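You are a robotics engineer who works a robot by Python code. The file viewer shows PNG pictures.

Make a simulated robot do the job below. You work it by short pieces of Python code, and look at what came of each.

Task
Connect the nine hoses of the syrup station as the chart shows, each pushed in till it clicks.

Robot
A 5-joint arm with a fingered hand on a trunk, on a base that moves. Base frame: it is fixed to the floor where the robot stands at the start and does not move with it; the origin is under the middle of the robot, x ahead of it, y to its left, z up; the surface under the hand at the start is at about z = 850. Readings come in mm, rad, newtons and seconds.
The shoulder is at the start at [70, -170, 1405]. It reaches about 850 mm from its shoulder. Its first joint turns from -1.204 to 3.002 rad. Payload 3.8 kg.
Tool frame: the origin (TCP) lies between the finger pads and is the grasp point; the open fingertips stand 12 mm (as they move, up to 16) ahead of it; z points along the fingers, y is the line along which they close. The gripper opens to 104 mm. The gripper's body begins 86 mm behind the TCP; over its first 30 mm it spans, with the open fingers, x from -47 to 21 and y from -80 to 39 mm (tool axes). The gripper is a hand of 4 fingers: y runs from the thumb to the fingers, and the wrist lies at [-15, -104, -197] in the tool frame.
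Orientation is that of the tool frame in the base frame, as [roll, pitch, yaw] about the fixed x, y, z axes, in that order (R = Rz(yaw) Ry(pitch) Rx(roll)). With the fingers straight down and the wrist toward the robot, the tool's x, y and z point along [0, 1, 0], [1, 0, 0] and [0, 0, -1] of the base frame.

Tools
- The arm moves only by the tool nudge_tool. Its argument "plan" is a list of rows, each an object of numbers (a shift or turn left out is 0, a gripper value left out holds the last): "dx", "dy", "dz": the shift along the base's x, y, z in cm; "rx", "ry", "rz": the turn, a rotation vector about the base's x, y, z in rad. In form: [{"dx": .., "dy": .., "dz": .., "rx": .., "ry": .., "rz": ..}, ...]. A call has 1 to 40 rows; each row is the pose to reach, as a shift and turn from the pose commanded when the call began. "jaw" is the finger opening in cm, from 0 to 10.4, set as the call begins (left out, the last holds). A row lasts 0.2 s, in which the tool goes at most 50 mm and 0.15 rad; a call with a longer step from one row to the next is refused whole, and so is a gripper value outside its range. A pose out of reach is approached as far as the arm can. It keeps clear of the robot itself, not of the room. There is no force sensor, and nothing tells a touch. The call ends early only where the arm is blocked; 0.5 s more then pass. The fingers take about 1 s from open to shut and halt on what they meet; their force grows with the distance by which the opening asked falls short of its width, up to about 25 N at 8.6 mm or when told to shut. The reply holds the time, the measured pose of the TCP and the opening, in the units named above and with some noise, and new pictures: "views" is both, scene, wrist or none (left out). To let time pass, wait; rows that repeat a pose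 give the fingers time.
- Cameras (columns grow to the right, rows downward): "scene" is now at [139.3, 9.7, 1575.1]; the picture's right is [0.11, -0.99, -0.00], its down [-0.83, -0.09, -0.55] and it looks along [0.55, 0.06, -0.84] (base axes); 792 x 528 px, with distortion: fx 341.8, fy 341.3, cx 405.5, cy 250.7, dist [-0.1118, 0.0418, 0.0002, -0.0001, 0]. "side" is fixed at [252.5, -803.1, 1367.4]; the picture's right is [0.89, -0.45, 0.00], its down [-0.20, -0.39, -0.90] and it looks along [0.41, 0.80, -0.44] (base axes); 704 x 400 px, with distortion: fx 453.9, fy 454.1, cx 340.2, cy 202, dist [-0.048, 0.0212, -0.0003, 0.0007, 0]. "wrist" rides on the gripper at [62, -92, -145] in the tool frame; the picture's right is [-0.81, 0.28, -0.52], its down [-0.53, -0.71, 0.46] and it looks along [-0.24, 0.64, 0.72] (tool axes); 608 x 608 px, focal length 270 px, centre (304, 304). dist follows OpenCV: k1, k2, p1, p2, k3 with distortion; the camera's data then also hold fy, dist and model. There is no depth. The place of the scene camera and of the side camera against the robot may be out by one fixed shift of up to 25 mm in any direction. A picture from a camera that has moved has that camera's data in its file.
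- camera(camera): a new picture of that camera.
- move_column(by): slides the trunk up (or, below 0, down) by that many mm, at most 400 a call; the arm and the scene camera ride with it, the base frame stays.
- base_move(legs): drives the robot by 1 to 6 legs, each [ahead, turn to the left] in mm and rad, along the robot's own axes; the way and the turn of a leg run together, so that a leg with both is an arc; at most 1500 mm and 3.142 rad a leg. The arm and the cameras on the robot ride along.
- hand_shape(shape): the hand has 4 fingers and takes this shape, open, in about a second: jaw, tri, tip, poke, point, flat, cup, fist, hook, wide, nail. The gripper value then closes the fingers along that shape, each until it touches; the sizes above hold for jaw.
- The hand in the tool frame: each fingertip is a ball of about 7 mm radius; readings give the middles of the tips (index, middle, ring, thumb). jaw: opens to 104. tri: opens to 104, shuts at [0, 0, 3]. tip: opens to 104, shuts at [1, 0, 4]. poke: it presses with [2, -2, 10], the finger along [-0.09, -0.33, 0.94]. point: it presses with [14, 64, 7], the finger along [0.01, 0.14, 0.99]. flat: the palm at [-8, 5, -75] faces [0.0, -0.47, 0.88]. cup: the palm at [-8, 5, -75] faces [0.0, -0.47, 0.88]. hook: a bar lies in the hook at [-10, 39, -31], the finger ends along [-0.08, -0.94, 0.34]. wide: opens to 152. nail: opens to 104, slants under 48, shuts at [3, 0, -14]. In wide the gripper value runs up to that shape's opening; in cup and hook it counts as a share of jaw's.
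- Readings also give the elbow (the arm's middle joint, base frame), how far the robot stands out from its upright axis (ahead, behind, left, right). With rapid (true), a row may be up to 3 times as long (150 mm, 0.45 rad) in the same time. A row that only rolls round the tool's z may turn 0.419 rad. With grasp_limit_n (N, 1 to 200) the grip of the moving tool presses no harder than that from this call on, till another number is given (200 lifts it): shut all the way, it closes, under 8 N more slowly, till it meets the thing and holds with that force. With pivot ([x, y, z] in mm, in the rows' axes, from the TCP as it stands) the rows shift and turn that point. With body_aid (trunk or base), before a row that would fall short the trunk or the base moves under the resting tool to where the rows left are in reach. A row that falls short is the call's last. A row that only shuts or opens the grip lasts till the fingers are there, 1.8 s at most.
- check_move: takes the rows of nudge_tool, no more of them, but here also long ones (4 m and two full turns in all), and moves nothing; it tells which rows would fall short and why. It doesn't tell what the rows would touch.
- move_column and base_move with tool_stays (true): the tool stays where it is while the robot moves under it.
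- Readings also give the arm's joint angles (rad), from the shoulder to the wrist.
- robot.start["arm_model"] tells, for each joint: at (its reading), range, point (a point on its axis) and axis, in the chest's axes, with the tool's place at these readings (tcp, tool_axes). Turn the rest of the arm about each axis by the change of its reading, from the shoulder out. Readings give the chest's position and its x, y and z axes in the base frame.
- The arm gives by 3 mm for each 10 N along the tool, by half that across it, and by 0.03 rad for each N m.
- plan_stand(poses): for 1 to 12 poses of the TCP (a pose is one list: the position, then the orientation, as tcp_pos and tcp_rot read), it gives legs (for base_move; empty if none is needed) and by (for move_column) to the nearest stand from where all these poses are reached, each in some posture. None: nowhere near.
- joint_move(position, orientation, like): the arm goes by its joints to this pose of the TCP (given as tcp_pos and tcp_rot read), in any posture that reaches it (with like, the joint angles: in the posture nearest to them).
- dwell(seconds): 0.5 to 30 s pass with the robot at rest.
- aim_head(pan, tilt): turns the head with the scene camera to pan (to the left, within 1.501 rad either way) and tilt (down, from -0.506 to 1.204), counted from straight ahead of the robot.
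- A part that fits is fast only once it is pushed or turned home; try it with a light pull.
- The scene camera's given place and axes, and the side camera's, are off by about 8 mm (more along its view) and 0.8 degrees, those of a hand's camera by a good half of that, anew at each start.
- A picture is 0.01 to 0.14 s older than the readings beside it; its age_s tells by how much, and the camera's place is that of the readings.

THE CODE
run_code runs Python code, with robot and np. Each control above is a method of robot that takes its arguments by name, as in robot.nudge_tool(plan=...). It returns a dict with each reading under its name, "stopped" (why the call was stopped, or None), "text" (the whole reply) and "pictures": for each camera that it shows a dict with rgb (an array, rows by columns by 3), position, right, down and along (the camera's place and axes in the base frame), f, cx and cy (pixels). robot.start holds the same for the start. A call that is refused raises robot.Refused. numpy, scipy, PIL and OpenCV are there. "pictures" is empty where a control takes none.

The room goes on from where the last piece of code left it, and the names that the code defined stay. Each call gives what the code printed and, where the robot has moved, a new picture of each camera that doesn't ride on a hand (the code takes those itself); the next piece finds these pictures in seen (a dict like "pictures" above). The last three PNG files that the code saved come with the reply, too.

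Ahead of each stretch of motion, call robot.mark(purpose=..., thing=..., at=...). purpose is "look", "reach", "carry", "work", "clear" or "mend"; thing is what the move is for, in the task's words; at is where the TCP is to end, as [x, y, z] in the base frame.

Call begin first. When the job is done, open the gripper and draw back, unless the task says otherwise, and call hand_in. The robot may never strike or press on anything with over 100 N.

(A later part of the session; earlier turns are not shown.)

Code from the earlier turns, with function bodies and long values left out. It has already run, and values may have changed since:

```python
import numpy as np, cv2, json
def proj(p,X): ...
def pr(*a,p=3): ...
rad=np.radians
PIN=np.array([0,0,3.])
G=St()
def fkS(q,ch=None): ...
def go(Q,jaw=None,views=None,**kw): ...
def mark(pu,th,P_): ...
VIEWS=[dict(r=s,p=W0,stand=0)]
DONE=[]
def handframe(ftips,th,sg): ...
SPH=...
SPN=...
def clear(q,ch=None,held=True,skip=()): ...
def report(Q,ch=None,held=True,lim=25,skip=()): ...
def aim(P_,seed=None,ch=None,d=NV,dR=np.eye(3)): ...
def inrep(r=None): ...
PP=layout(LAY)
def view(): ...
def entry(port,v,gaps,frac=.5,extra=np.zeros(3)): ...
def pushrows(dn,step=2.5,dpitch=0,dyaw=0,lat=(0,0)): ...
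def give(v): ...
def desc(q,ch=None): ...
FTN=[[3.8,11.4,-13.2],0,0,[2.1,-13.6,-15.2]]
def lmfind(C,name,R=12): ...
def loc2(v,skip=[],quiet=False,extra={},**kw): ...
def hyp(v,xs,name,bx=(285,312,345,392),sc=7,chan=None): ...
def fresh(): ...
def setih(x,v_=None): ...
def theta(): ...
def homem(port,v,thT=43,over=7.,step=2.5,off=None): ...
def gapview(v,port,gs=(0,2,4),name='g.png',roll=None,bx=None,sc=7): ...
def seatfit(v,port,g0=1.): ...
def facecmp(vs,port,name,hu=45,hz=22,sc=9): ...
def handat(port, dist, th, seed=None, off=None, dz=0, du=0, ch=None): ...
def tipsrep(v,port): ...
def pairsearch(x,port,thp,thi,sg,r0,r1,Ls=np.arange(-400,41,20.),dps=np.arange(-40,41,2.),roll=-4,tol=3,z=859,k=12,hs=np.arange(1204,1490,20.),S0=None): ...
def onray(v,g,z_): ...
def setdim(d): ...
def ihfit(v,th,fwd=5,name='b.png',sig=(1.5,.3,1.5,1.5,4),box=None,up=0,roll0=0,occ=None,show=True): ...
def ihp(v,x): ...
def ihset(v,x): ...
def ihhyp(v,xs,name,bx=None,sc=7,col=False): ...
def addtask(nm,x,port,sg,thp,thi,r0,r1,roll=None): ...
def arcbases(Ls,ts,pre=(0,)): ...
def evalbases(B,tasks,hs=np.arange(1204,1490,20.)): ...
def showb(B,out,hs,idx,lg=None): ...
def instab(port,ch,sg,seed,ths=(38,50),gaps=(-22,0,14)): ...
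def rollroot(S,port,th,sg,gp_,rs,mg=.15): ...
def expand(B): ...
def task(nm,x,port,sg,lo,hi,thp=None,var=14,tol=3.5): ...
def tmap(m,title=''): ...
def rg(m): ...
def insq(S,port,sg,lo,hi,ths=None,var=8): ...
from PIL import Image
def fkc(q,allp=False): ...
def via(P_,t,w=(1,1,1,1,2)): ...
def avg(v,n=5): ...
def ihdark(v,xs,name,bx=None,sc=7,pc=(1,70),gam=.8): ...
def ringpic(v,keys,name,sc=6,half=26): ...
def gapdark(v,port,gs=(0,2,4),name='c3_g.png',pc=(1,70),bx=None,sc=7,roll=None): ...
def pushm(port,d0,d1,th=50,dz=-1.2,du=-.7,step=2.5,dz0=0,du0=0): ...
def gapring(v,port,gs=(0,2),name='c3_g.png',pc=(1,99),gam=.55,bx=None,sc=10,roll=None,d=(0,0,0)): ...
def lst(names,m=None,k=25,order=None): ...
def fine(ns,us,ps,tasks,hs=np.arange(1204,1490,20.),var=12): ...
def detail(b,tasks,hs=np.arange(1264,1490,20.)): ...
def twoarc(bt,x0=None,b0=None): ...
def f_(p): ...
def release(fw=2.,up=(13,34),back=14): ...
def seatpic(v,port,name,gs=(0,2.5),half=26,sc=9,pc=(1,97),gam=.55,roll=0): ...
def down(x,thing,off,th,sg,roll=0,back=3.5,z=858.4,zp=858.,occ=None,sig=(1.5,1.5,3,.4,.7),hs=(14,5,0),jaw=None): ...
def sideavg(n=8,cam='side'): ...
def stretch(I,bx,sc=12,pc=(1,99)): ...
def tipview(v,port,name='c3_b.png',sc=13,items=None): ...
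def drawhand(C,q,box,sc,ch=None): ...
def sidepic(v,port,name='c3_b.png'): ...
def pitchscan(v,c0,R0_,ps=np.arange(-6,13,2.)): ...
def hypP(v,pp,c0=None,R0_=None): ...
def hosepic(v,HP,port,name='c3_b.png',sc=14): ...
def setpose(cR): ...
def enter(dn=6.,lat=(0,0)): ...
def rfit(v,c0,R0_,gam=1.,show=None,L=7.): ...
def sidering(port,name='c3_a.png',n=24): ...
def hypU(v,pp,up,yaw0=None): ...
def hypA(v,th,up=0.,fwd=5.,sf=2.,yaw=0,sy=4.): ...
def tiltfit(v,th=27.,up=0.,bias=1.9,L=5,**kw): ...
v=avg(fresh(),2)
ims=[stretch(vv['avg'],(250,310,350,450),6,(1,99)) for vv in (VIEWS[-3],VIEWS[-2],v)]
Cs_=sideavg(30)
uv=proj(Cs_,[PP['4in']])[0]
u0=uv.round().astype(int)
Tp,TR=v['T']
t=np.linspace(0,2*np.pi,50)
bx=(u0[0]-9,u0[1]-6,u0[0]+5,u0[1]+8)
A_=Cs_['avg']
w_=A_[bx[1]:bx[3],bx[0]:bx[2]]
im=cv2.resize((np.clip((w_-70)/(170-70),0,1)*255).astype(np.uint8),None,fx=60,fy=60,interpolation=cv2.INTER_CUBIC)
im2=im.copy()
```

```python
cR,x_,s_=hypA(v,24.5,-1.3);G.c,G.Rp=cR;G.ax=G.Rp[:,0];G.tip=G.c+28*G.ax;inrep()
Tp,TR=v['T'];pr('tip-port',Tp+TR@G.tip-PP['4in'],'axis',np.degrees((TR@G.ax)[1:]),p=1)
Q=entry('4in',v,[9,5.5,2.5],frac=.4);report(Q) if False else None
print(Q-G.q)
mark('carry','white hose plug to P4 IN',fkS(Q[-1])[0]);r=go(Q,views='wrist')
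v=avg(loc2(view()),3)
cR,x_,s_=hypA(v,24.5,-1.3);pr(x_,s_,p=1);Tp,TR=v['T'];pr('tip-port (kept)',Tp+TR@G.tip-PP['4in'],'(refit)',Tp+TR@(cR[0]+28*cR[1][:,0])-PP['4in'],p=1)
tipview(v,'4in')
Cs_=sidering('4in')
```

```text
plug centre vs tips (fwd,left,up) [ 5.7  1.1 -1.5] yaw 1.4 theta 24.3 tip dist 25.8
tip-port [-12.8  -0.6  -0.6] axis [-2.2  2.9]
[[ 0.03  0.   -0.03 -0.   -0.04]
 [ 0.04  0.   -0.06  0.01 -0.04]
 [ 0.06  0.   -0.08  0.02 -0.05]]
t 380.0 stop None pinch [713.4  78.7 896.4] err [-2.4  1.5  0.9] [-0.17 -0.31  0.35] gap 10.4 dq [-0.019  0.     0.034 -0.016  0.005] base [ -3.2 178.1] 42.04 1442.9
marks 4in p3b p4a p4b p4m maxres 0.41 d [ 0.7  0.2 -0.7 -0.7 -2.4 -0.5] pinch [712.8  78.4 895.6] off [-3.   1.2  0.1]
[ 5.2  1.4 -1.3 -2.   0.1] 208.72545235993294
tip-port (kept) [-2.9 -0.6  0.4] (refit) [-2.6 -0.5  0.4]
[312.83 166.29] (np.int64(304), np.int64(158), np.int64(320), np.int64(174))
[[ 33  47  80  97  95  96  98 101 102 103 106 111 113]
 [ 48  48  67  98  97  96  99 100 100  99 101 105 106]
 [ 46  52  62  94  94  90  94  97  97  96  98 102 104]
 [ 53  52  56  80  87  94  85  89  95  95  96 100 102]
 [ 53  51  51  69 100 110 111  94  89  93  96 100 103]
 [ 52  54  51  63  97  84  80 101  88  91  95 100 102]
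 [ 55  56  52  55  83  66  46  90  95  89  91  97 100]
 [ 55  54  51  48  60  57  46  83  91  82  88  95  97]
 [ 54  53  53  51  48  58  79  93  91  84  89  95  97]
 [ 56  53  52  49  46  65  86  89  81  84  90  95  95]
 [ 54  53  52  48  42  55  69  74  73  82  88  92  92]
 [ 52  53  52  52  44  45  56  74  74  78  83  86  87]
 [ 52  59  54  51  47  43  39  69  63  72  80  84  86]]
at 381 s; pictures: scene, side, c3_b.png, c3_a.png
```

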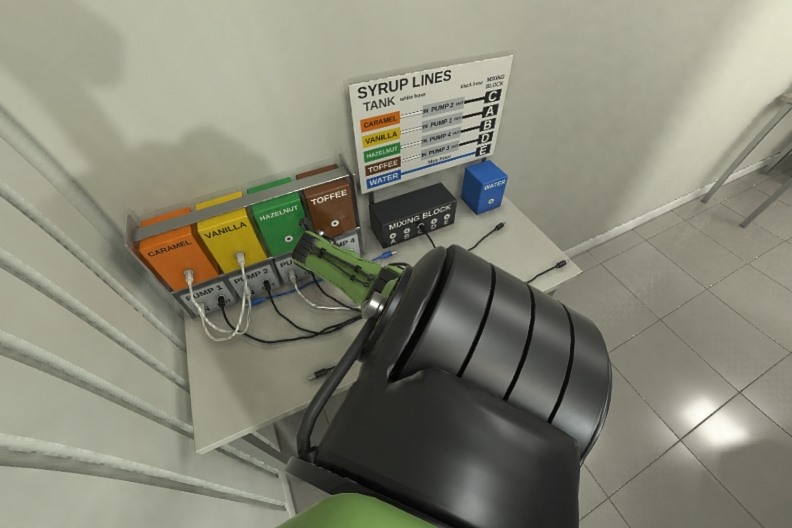

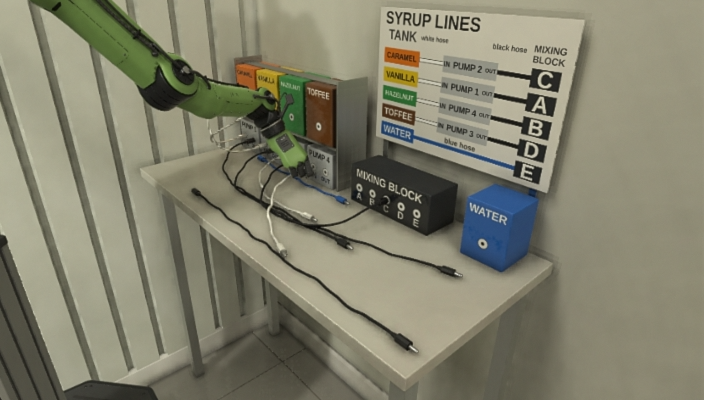

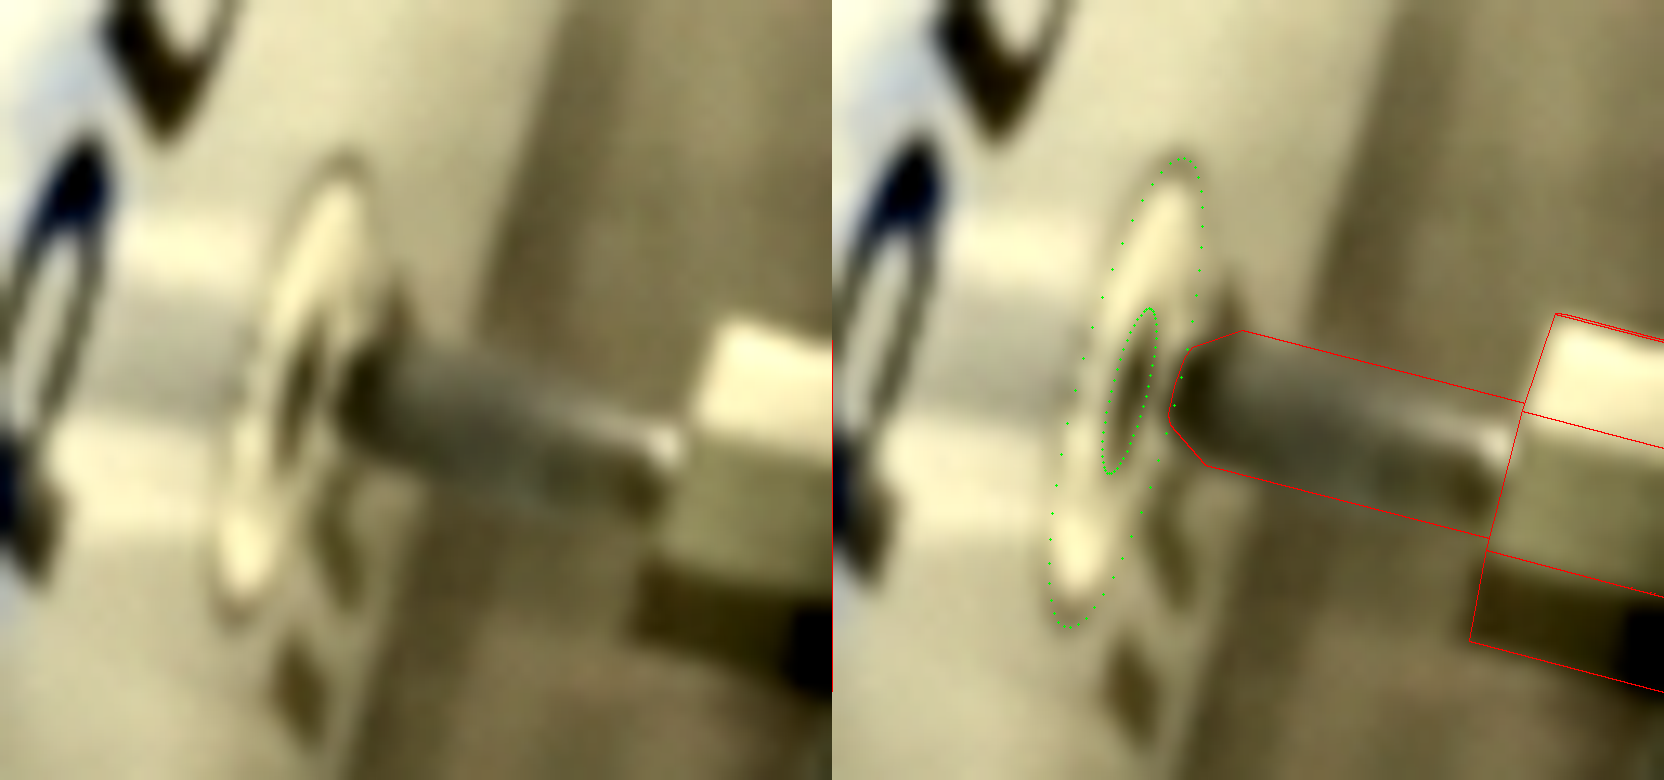

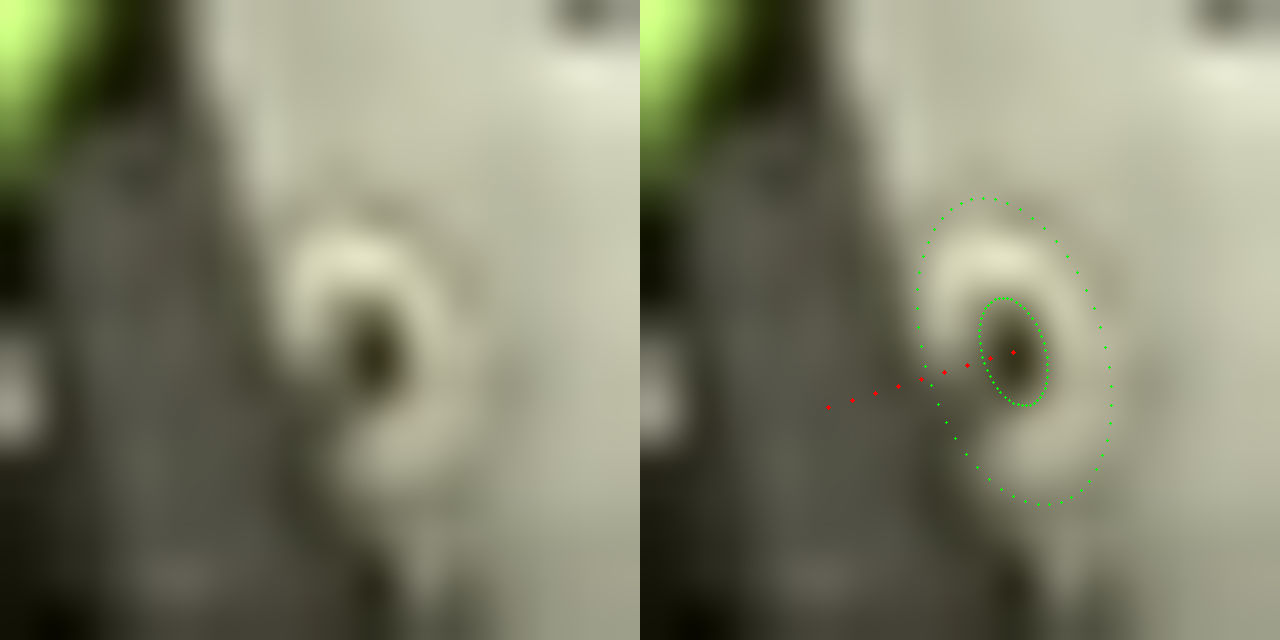

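```python
SA25=Cs_['avg'].copy();SA13=A_.copy();v25=v
Q=pushrows(1.4,step=1.7,lat=(1.1,1.0))
mark('carry','white hose plug to P4 IN',fkS(Q[-1])[0]);r=go(Q,views='wrist')
v=avg(loc2(view()),3)
Tp,TR=v['T']
for up_ in (-1.3,-2.6):
    cR,x_,s_=hypA(v,24.5,up_);pr(x_,s_,'tip-port',Tp+TR@(cR[0]+28*cR[1][:,0])-PP['4in'],p=1)
print(r['fingertips'])
tipview(v,'4in',items=[(Tp+TR@cR[0],TR@cR[1])])
Cs_=sidering('4in',n=12)
```

```text
t 382.1 stop None pinch [714.9  80.  897.1] err [-2.4  1.7  0.6] [-0.12 -0.16  0.45] gap 10.4 dq [-0.015 -0.001  0.027 -0.01   0.002] base [ -3.2 178.1] 42.04 1442.9
marks p3b p4a p4b p4m maxres 0.14 d [ 0.3  0.6 -0.7  0.3  0.2 -1.8] pinch [714.9  79.9 896.1] off [-2.3  1.6 -0.4]
[ 6.   1.8 -1.3 -2.3  0.1] 196.25852294304266 tip-port [0.3 1.2 0.9]
[ 5.8  0.9 -2.6 -2.3  0.1] 202.81186671710557 tip-port [ 0.1  0.8 -0.7]
[[2.5, 12.0, -13.6], [-8.7, -2.3, -58.1], [-25.1, -4.8, -66.1], [2.9, -14.2, -14.8]]
[312.83 166.29] (np.int64(304), np.int64(158), np.int64(320), np.int64(174))
[[ 38  44  63  92  93  93  95  98  99  98 101 106 108]
 [ 50  46  56  88  94  94  96  97  97  97  97 102 102]
 [ 51  49  53  80  91  88  90  94  95  94  95  99 101]
 [ 52  49  47  64  83  92  81  86  92  92  94  98 101]
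 [ 52  50  47  56  91 109 103  89  85  88  92  97 101]
 [ 52  51  49  52  84  84  75  96  84  86  90  96 100]
 [ 53  53  50  47  63  54  42  87  90  83  87  94  98]
 [ 53  52  50  47  50  53  41  79  86  77  83  90  95]
 [ 53  52  52  51  52  75  80  91  86  77  83  89  92]
 [ 58  55  52  49  44  62  77  81  75  76  83  89  90]
 [ 52  53  52  49  45  51  63  70  69  76  83  87  88]
 [ 48  54  54  52  47  47  54  72  71  75  80  84  85]
 [ 47  57  53  48  44  42  42  67  62  72  79  83  84]]
at 392 s; pictures: scene, side, c3_b.png, c3_a.png
```

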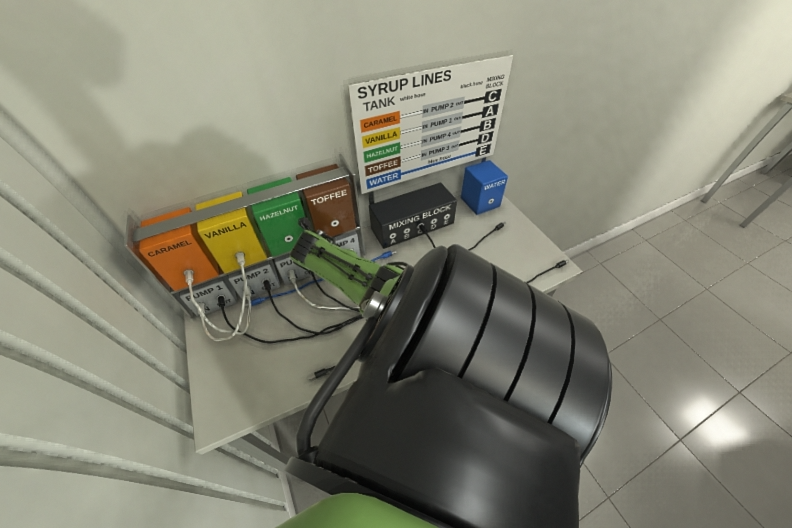

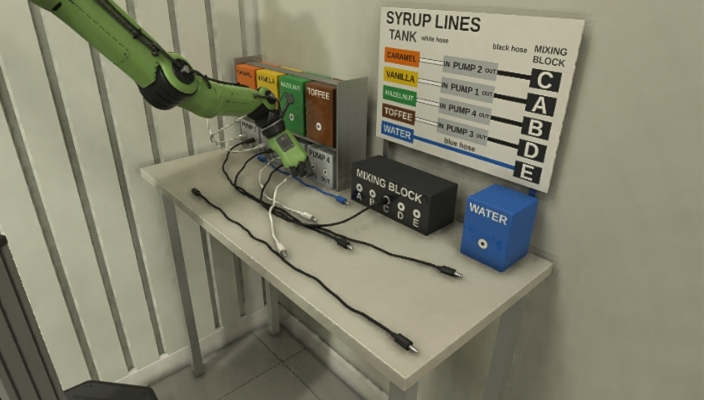

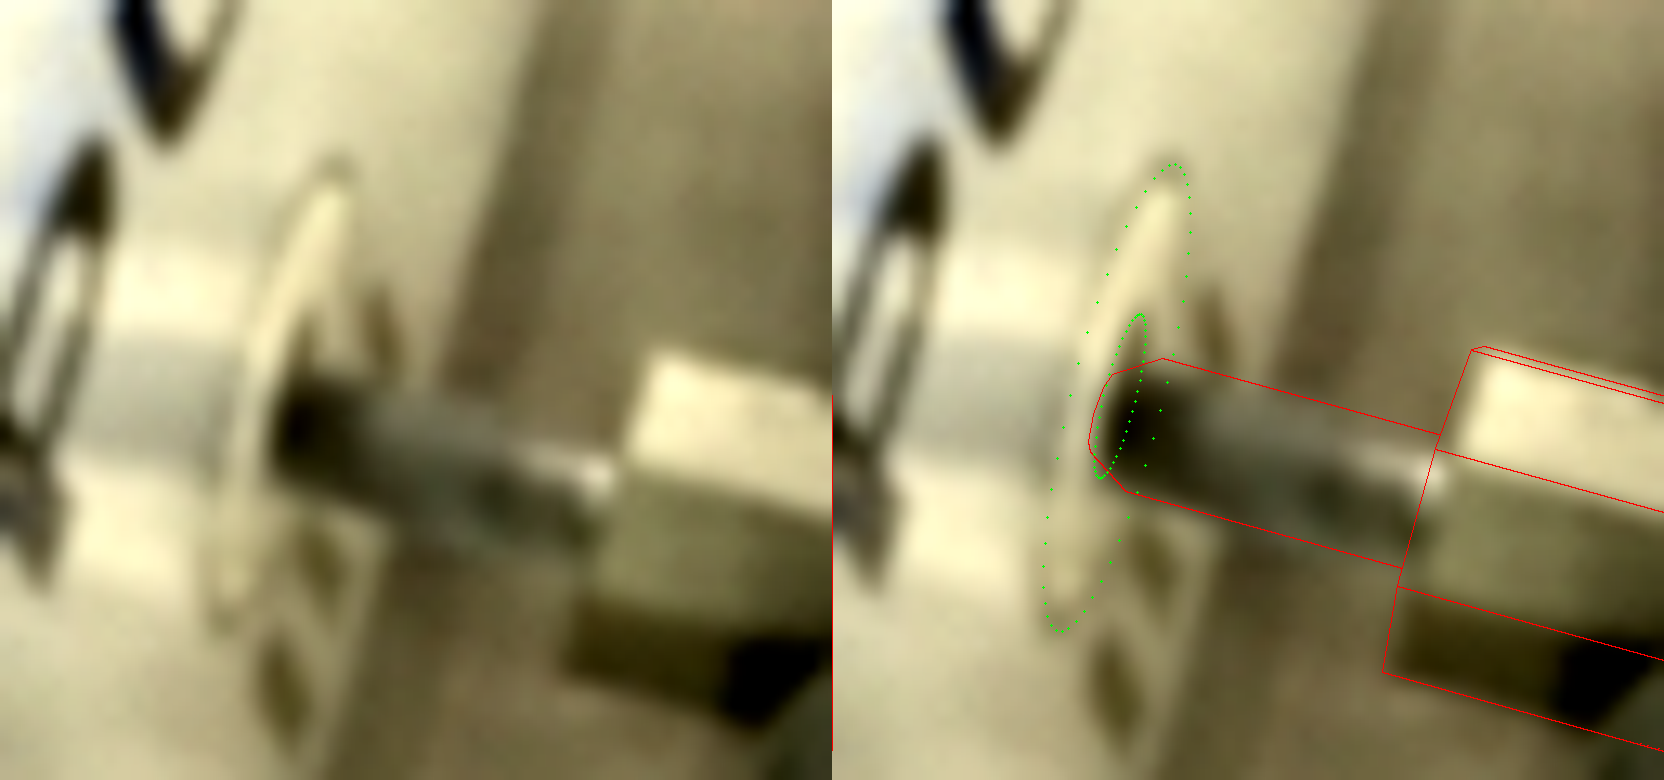

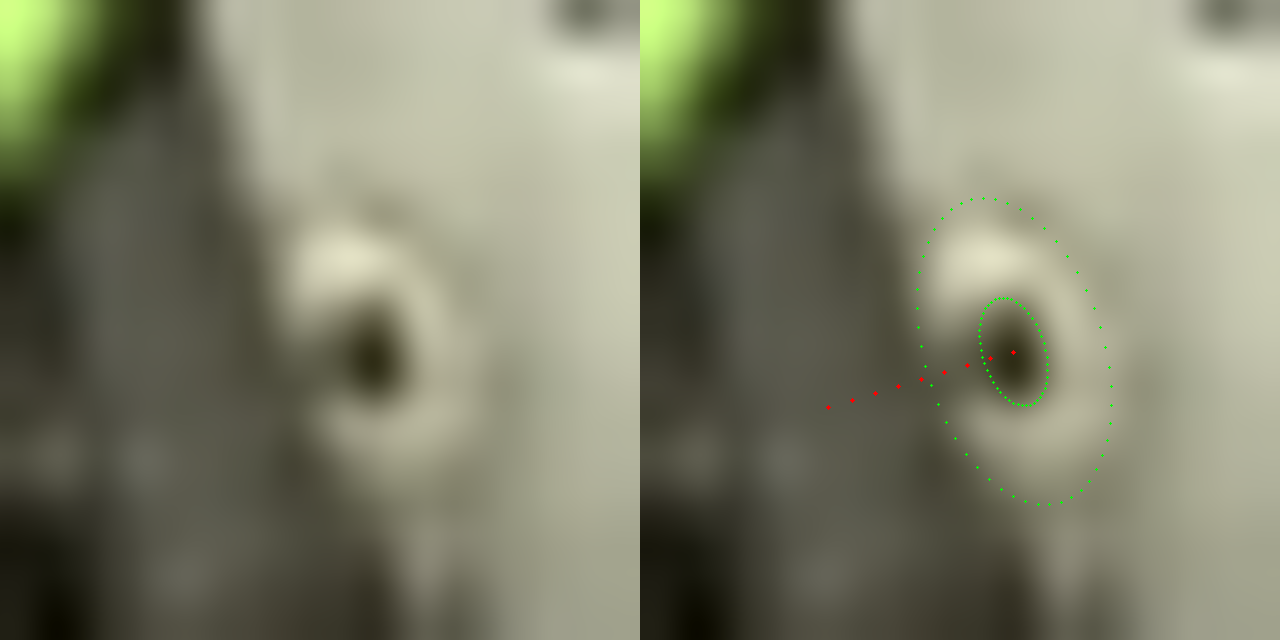

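```python
cR,x_,s_=hypA(v,24.5,-2.3);G.c,G.Rp=cR;G.ax=G.Rp[:,0];G.tip=G.c+28*G.ax
qa_=pushrows(.3,step=1.7,lat=(-.85,.2))[-1];p_,R=fkS(qa_)
Q=[qa_]+[aim(p_+R@G.tip+[d_,0,0],qa_,d=R@G.ax)[0] for d_ in (1.6,3.4,5.5)]
mark('work','white hose plug into P4 IN',fkS(Q[-1])[0]);r=go(Q,views='wrist')
v=loc2(view());v['avg']=v['C']['rgb'].astype(float);print(give(v)[0].round(1))
Tp,TR=v['T'];pr('tip-port kept',Tp+TR@G.tip-PP['4in'],p=1);print(r['fingertips'])
tipview(v,'4in')
```

```text
t 394.0 stop None pinch [717.8  79.5 896.7] err [-5.3  2.1 -0. ] [-0.17 -0.08  0.4 ] gap 10.4 dq [-0.022 -0.001  0.04  -0.018  0.003] base [ -3.2 178.1] 42.04 1442.9
marks tof p3b maxres 0.04 d [ 0.9  0.5 -0.5 -0.1  0.2 -0.3] pinch [718.8  78.9 896.4] off [-4.3  1.5 -0.3]
[[-5.3  2.1 -0. ]
 [-3.8  1.8  0.9]
 [-5.2 -0.1  0.5]]
tip-port kept [ 4.  -0.2 -0.1]
[[3.3, 12.5, -13.3], [-8.7, -2.3, -58.1], [-25.1, -4.8, -66.1], [1.7, -13.8, -15.0]]
at 394 s; pictures: scene, side, c3_b.png
```

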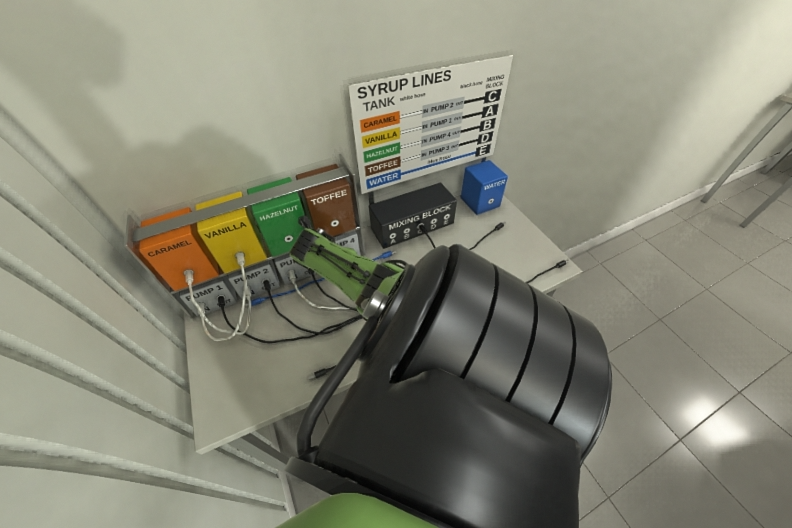

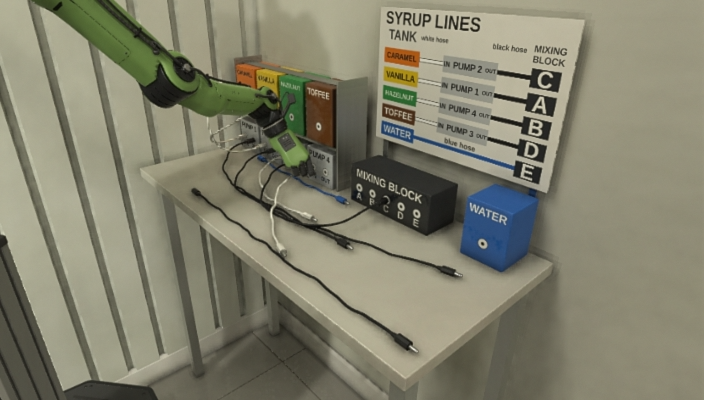

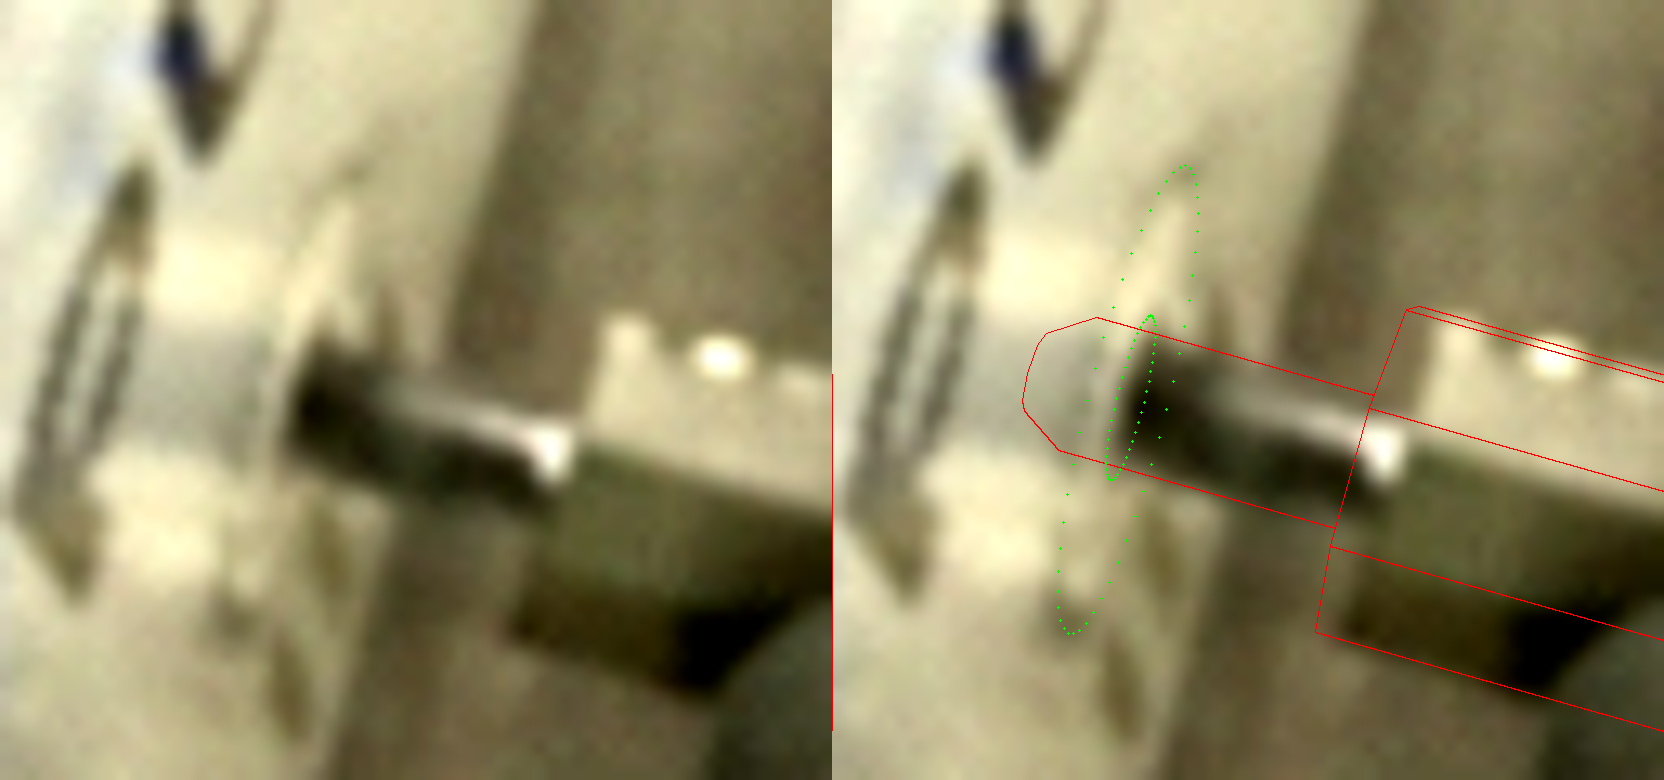

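```python
tiles=[]
for i,vv in enumerate(VIEWS):
    if vv['stand']<G.stand-1 or 'T' not in vv: continue
    Tp,TR=vv['T'];P_=Tp+TR@PIN
    for k in ('3in','3out','4in'):
        d=P_-PP[k]
        if -37<d[0]<-24 and abs(d[1])<8 and abs(d[2])<8:
            try: gv=give(vv)[0][:,0].round(1)
            except Exception as e: gv=None
            print(i,k,vv['r']['time_s'],d.round(1),gv)
            uv=proj(vv['C'],[PP[k]])[0].round().astype(int);im=stretch(vv.get('avg',vv['C']['rgb']),(uv[0]-10,uv[1]-20,uv[0]+40,uv[1]+25),7).copy();cv2.putText(im,f'{i} {k} {d[0]:.1f}',(5,20),0,.6,(255,0,0),2);tiles.append(im)
tiles=tiles[-20:]
while len(tiles)%5: tiles.append(tiles[0]*0)
Image.fromarray(np.vstack([np.hstack(tiles[i:i+5]) for i in range(0,len(tiles),5)])).save('c3_a.png')
```

```text
125 3in 307.0 [-32.   -1.3   1. ] [-3.3 -3.2 -5.2]
126 3in 307.9 [-34.9   0.7   1.1] [-2.4 -3.2 -3.4]
127 3in 313.2 [-29.    0.8   1. ] [-3.5 -3.3 -3.7]
134 3out 332.4 [-34.7   0.4   1.9] [-3.  -3.6 -3.4]
135 3out 333.7 [-31.2  -0.6   0.1] [-5.6 -4.4 -6.3]
136 3out 335.2 [-33.7   0.8  -0. ] [-2.1 -2.2 -4.1]
137 3out 338.6 [-28.1  -1.2   0. ] [-2.3 -2.6 -3.5]
144 4in 356.4 [-33.7   0.2  -4.8] [-2.1 -2.2 -3.8]
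145 4in 357.7 [-31.1  -2.2  -5.2] [-5.2 -4.1 -7.3]
146 4in 358.9 [-33.3  -1.7  -3.5] [-1.5 -1.9 -3.8]
147 4in 367.6 [-29.4  -2.4  -2.5] [-4.9 -4.5 -5.4]
153 4in 380.0 [-35.8  -0.8   0.4] [-2.5 -3.3 -4.8]
154 4in 382.1 [-33.7   0.7   0.9] [-2.4 -2.8 -2.9]
155 4in 394.0 [-29.9  -0.3   1.2] [-5.3 -3.8 -5.2]
at 394 s; pictures: c3_a.png
```

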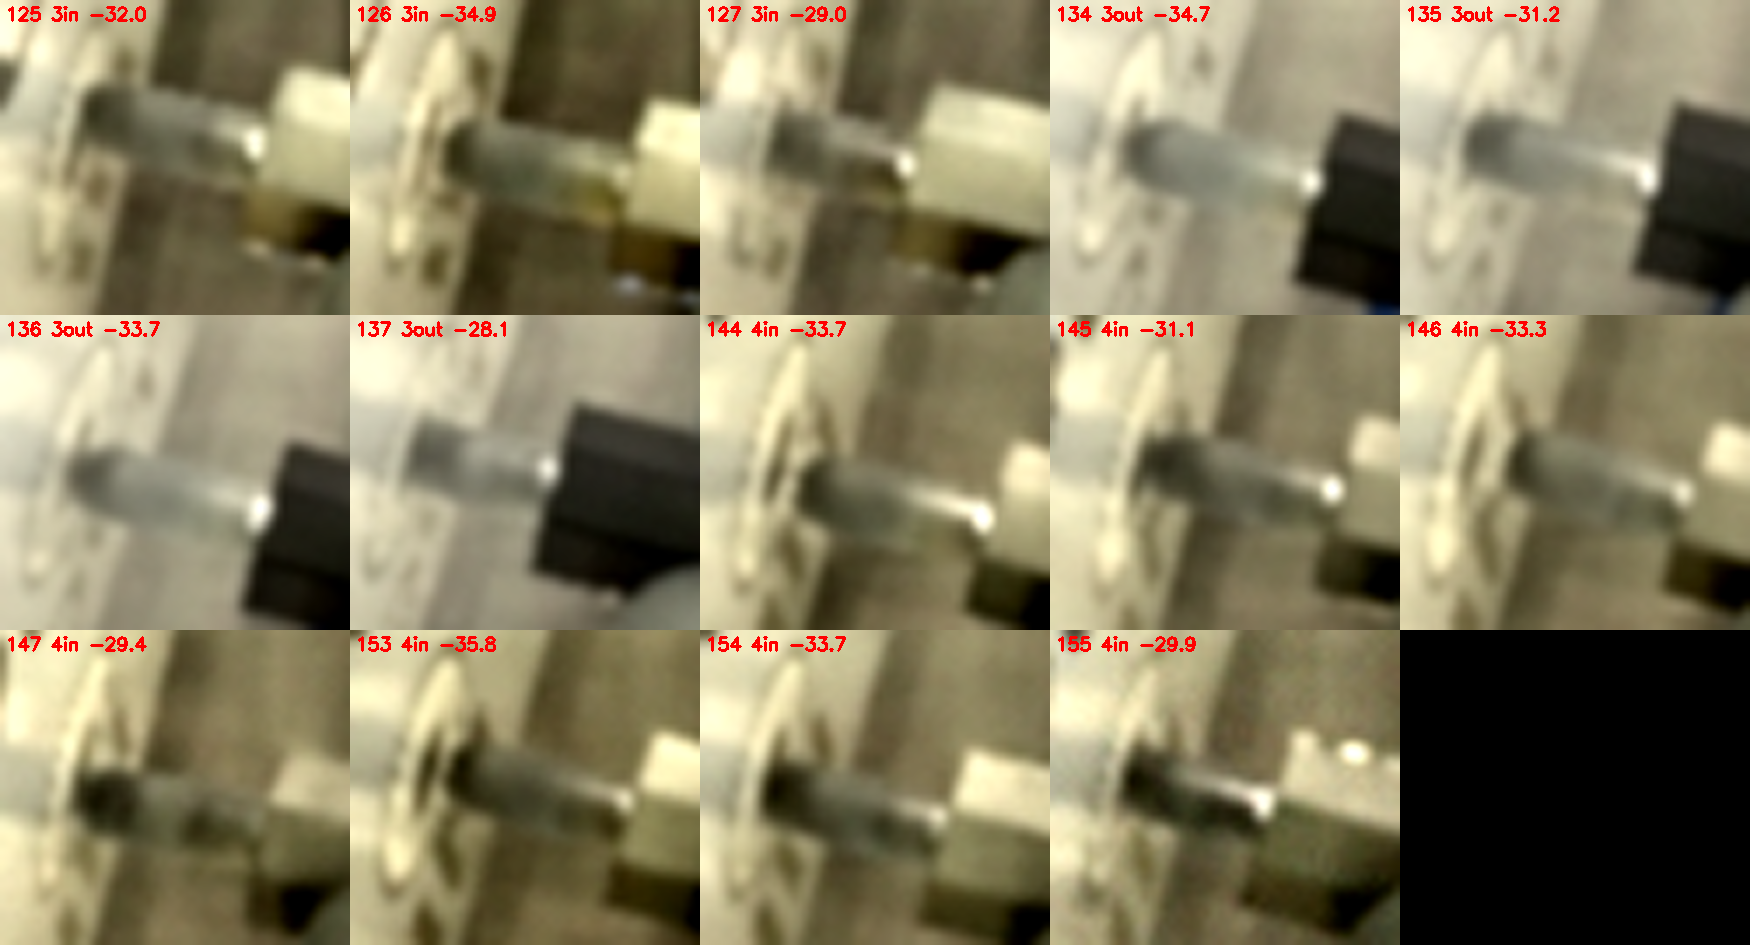

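```python
v=avg(fresh(),4);Tp,TR=v['T']
for up_ in (-1.3,-2.6,-4):
    cR,th_=tiltfit(v,24.5,up=up_,fwd=4)
    c_,R_=cR;pr('up',up_,'tip-port',Tp+TR@(c_+28*R_[:,0])-PP['4in'],'c-port',Tp+TR@c_-PP['4in'],'axis',np.degrees((TR@R_[:,0])[1:]),p=1)
ims=[stretch(vv['avg'],(250,310,350,450),6,(1,99)) for vv in (VIEWS[153],VIEWS[154],v)]
Image.fromarray(np.hstack(ims)).save('c3_a.png')
Cs_=sidering('4in',n=3,name='c3_b.png')
```

```text
marks tof p3b maxres 0.04 d [ 0.9  0.5 -0.5 -0.1  0.2 -0.3] pinch [718.8  78.9 896.4] off [-4.3  1.5 -0.3]
theta 24.5 fit [ 5.1  2.5 -1.3 -4.7  0.1] 168 rfit [-0.2  0.1 -1.   9.1 -0.1  7.8  0.7] rms 0.086
theta 15.8 fit [ 6.1  2.4 -1.3  1.8  0.1] 181 rfit [-1.2  0.1 -1.7 -2.  -0.2  7.5  0.7] rms 0.072
-> theta 20.5 [ 6.   2.3 -1.3 -1.5  0.1]
up -1.3 tip-port [4.  0.4 3.8] c-port [-23.8   1.9   1.2] axis [-3.   5.3]
theta 24.5 fit [ 4.9  1.5 -2.6 -4.2  0.1] 170 rfit [ 0.2  0.1 -1.1  9.4 -0.1  7.9  0.7] rms 0.089
theta 15.4 fit [ 5.6  1.4 -2.6  2.   0.1] 185 rfit [-0.8  0.2 -1.6 -2.1 -0.1  7.7  0.8] rms 0.077
-> theta 20.3 [ 5.7  1.5 -2.6 -1.4  0.1]
up -2.6 tip-port [3.9 0.1 2.4] c-port [-23.9   1.5  -0.3] axis [-3.   5.6]
theta 24.5 fit [ 5.6  0.5 -4.  -4.   0.1] 173 rfit [-0.4  0.1 -1.6  8.6 -0.1  8.   0.7] rms 0.081
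theta 16.3 fit [ 5.2  0.5 -4.   1.2  0. ] 189 rfit [-0.5  0.1 -1.3 -0.9 -0.1  7.8  0.7] rms 0.084
-> theta 19.8 [ 5.5  0.5 -4.  -1.   0.1]
up -4 tip-port [ 3.8 -0.2  1. ] c-port [-24.1   1.1  -2. ] axis [-2.8  6.1]
[312.83 166.29] (np.int64(304), np.int64(158), np.int64(320), np.int64(174))
[[33 40 46 50 73 87 87 90 92 91 92 97 99]
 [43 52 52 50 65 86 88 91 93 89 88 94 94]
 [48 53 51 48 56 80 83 88 89 86 87 89 92]
 [47 51 50 46 45 77 77 79 86 86 87 90 93]
 [43 49 50 47 48 81 99 85 80 85 86 90 94]
 [41 53 51 50 46 58 81 96 80 83 86 91 94]
 [39 53 51 49 46 42 54 91 89 82 84 88 91]
 [36 50 51 49 47 42 38 86 90 78 82 86 87]
 [36 49 54 52 50 46 56 96 89 78 83 85 87]
 [34 49 53 52 49 45 45 85 79 78 81 83 86]
 [33 45 53 51 49 48 41 61 71 77 78 81 85]
 [39 46 56 56 52 48 42 52 70 75 76 78 82]
 [32 46 54 50 46 45 35 41 53 70 77 77 80]]
at 394 s; pictures: c3_a.png, c3_b.png
```

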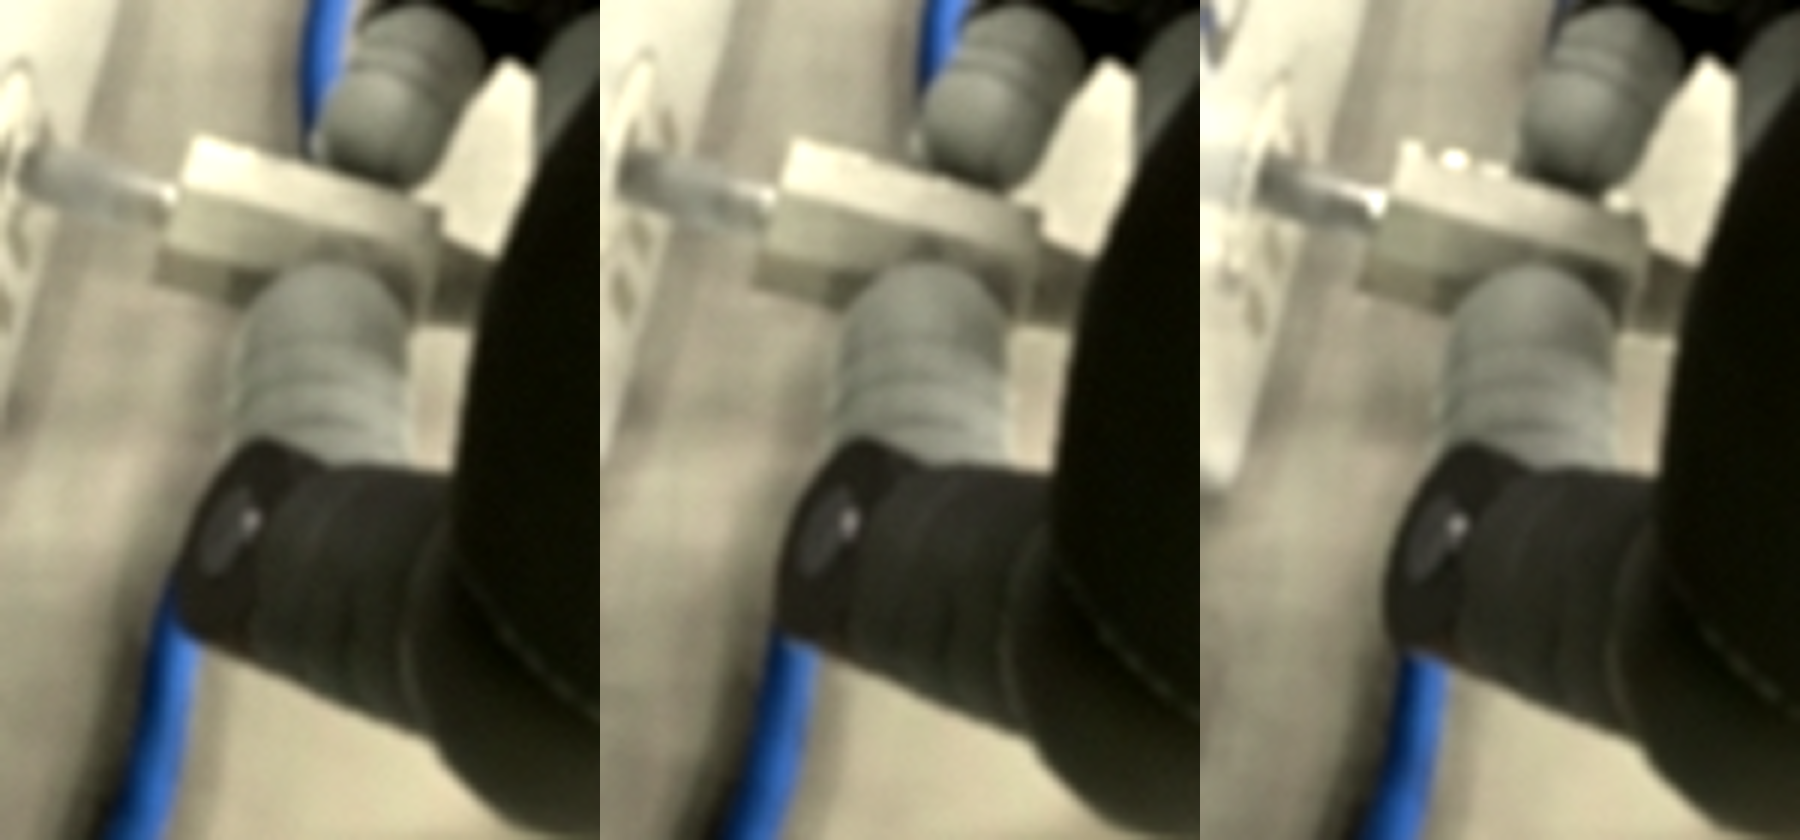

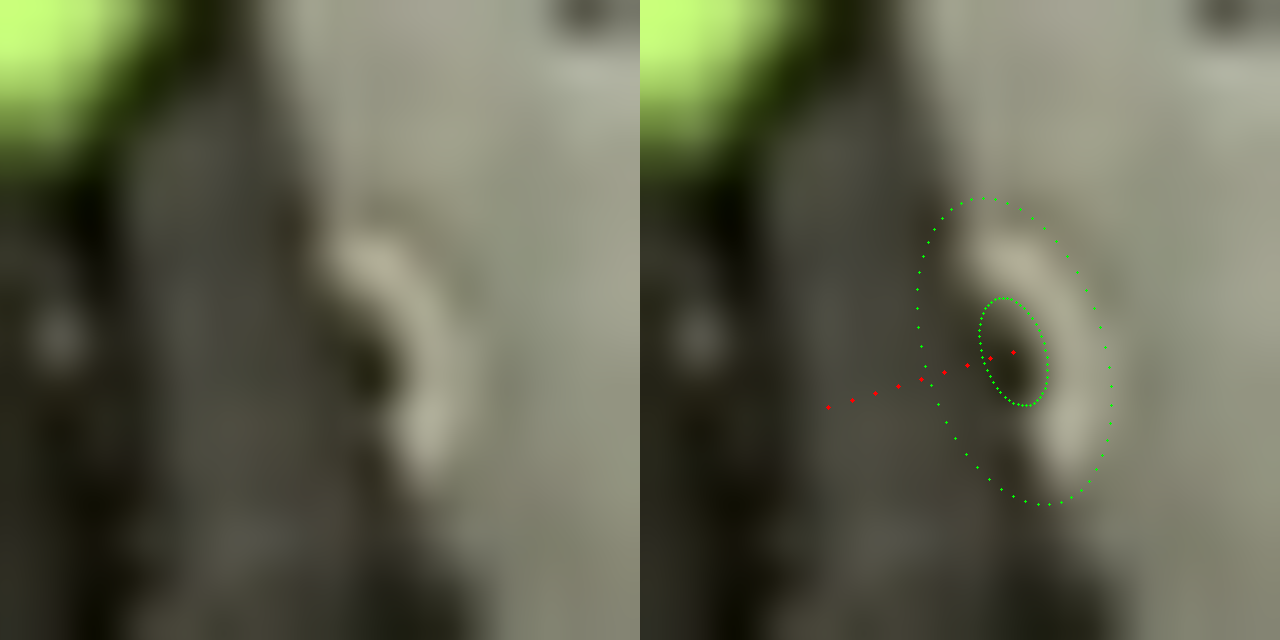

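```python
for k,d in clear(G.q,skip=DONE).items():
    if d.min()<25: print(k,round(d.min(),1),SPN[d.argmin()])
print(desc(G.q));print(SPH[SPN.index('cam')] if not isinstance(SPH,dict) else SPH['cam'])
for i in (125,127,137,145,147,153,154,155):
    vv=VIEWS[i];Tp,TR=vv['T'];print(i,(Tp+TR@np.array([62,-92,-145])).round(1),np.degrees(np.arcsin(TR[2,0])).round(1))
```

```text
rack -9.2 ntip
q [ 0.39  0.54  0.79 -1.16  2.4 ] pinch [723.  77. 897.] az -2 el 1 roll 17 cam [ 727.  125. 1071.] wrist [ 636.  135. 1079.] elbow [ 382.   61. 1185.]
[  65. -100. -152.   16.]
125 [ 725.6  210.9 1065.1] 19.0
127 [ 727.4  211.3 1065.4] 19.2
137 [ 723.9  174.3 1062.5] 21.6
145 [ 724.1  119.4 1054.2] 22.4
147 [ 725.6  119.4 1056.9] 22.4
153 [ 715.   122.1 1059.5] 23.8
154 [ 717.7  122.9 1060.2] 23.6
155 [ 721.7  121.7 1060.6] 23.5
at 394 s; pictures: none, as the robot has not moved
```

```python
cR,x_,s_=hypA(v,20.,-3.7);G.c,G.Rp=cR;G.ax=G.Rp[:,0];G.tip=G.c+28*G.ax
OFF4=np.array([-2.8,1.7,0.])
m_,F=handframe(FTN,rad(26),G.sg);p_,R=fkS(G.q);pr('now m',p_+R@m_+OFF4-PP['4in'],'tilt',np.degrees(np.arctan2(R[2,2]*-1,R[0,2])), PIN,m_,p=1)
Q=[];q=G.q
for dist,th_,dz,du in ((28.3,26.3,2.6,-.7),(26.3,27,3.2,-.7),(24.2,27.8,3.2,-.6),(22,28.5,3.2,-.5)):
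    q=handat('4in',dist,th_,q,off=OFF4,dz=dz,du=du);Q.append(q);print(desc(q),{k:round(d[SPN.index('cam')],1) for k,d in clear(q,skip=DONE).items() if d[SPN.index('cam')]<20})
print(np.array(Q)-G.q)
```

```text
now m [-28.4  -0.2   1.3] tilt 62.929834654110884 [  3.   -1.3 -14.3] [  3.   -1.1 -14.2]
q [ 0.39  0.55  0.79 -1.17  2.39] pinch [723.  77. 898.] az -2 el 5 roll 17 cam [ 728.  125. 1072.] wrist [ 637.  136. 1081.] elbow [ 383.   61. 1186.] {'rack': np.float64(4.9)}
q [ 0.39  0.55  0.79 -1.16  2.4 ] pinch [725.  77. 899.] az -2 el 6 roll 17 cam [ 728.  124. 1073.] wrist [ 637.  135. 1081.] elbow [ 383.   61. 1186.] {'rack': np.float64(4.7)}
q [ 0.39  0.55  0.79 -1.15  2.42] pinch [727.  77. 899.] az -3 el 7 roll 18 cam [ 728.  123. 1073.] wrist [ 637.  134. 1080.] elbow [ 383.   61. 1186.] {'rack': np.float64(4.7)}
q [ 0.39  0.55  0.78 -1.13  2.42] pinch [730.  77. 899.] az -3 el 7 roll 19 cam [ 728.  122. 1073.] wrist [ 638.  133. 1079.] elbow [ 383.   61. 1187.] {'rack': np.float64(4.3)}
[[ 0.    0.   -0.   -0.01 -0.  ]
 [ 0.    0.   -0.    0.    0.  ]
 [ 0.    0.   -0.01  0.02  0.02]
 [ 0.01  0.   -0.01  0.03  0.03]]
at 394 s; pictures: none, as the robot has not moved
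```

```python
Q=np.array(Q);mark('work','white hose plug into P4 IN',fkS(Q[-1])[0]);r=go(Q,views='wrist')
v=loc2(view());v['avg']=v['C']['rgb'].astype(float);print(give(v)[0].round(1));print(r['fingertips'])
ims=[stretch(vv['avg'],(250,310,350,450),6,(1,99)) for vv in (VIEWS[155],v)]
Image.fromarray(np.hstack(ims)).save('c3_a.png')
Tp,TR=v['T']
for up_ in (-2.6,-4):
    cR,x_,s_=hypA(v,27,up_);pr(x_,s_,'tip-port',Tp+TR@(cR[0]+28*cR[1][:,0])-PP['4in'],p=1)
tipview(v,'4in',items=[(Tp+TR@cR[0],TR@cR[1])])
```

```text
t 395.2 stop None pinch [724.2  79.  899. ] err [-5.3  1.8  0.4] [-0.19  0.    0.38] gap 10.0 dq [-0.02  -0.002  0.038 -0.016  0.004] base [ -3.2 178.1] 42.04 1442.9
marks tof maxres 0.0 d [ 0.5  0.2 -0.1 -0.1  0.3  0.1] pinch [724.4  78.8 897.8] off [-5.1  1.6 -0.7]
[[-5.3  1.9  0.4]
 [-3.5  3.   0.7]
 [-5.7  0.9 -1.8]]
[[3.1, 12.0, -12.9], [-9.2, -2.1, -59.0], [-25.1, -4.8, -66.1], [1.7, -13.8, -15.0]]
[ 3.9  1.5 -2.6 -4.4  0.1] 190.48694190201988 tip-port [ 7.7 -0.6  0.5]
[ 3.9  0.4 -4.  -4.   0.1] 188.9330953859241 tip-port [ 7.7 -0.9 -1.1]
at 395 s; pictures: scene, side, c3_a.png, c3_b.png
```

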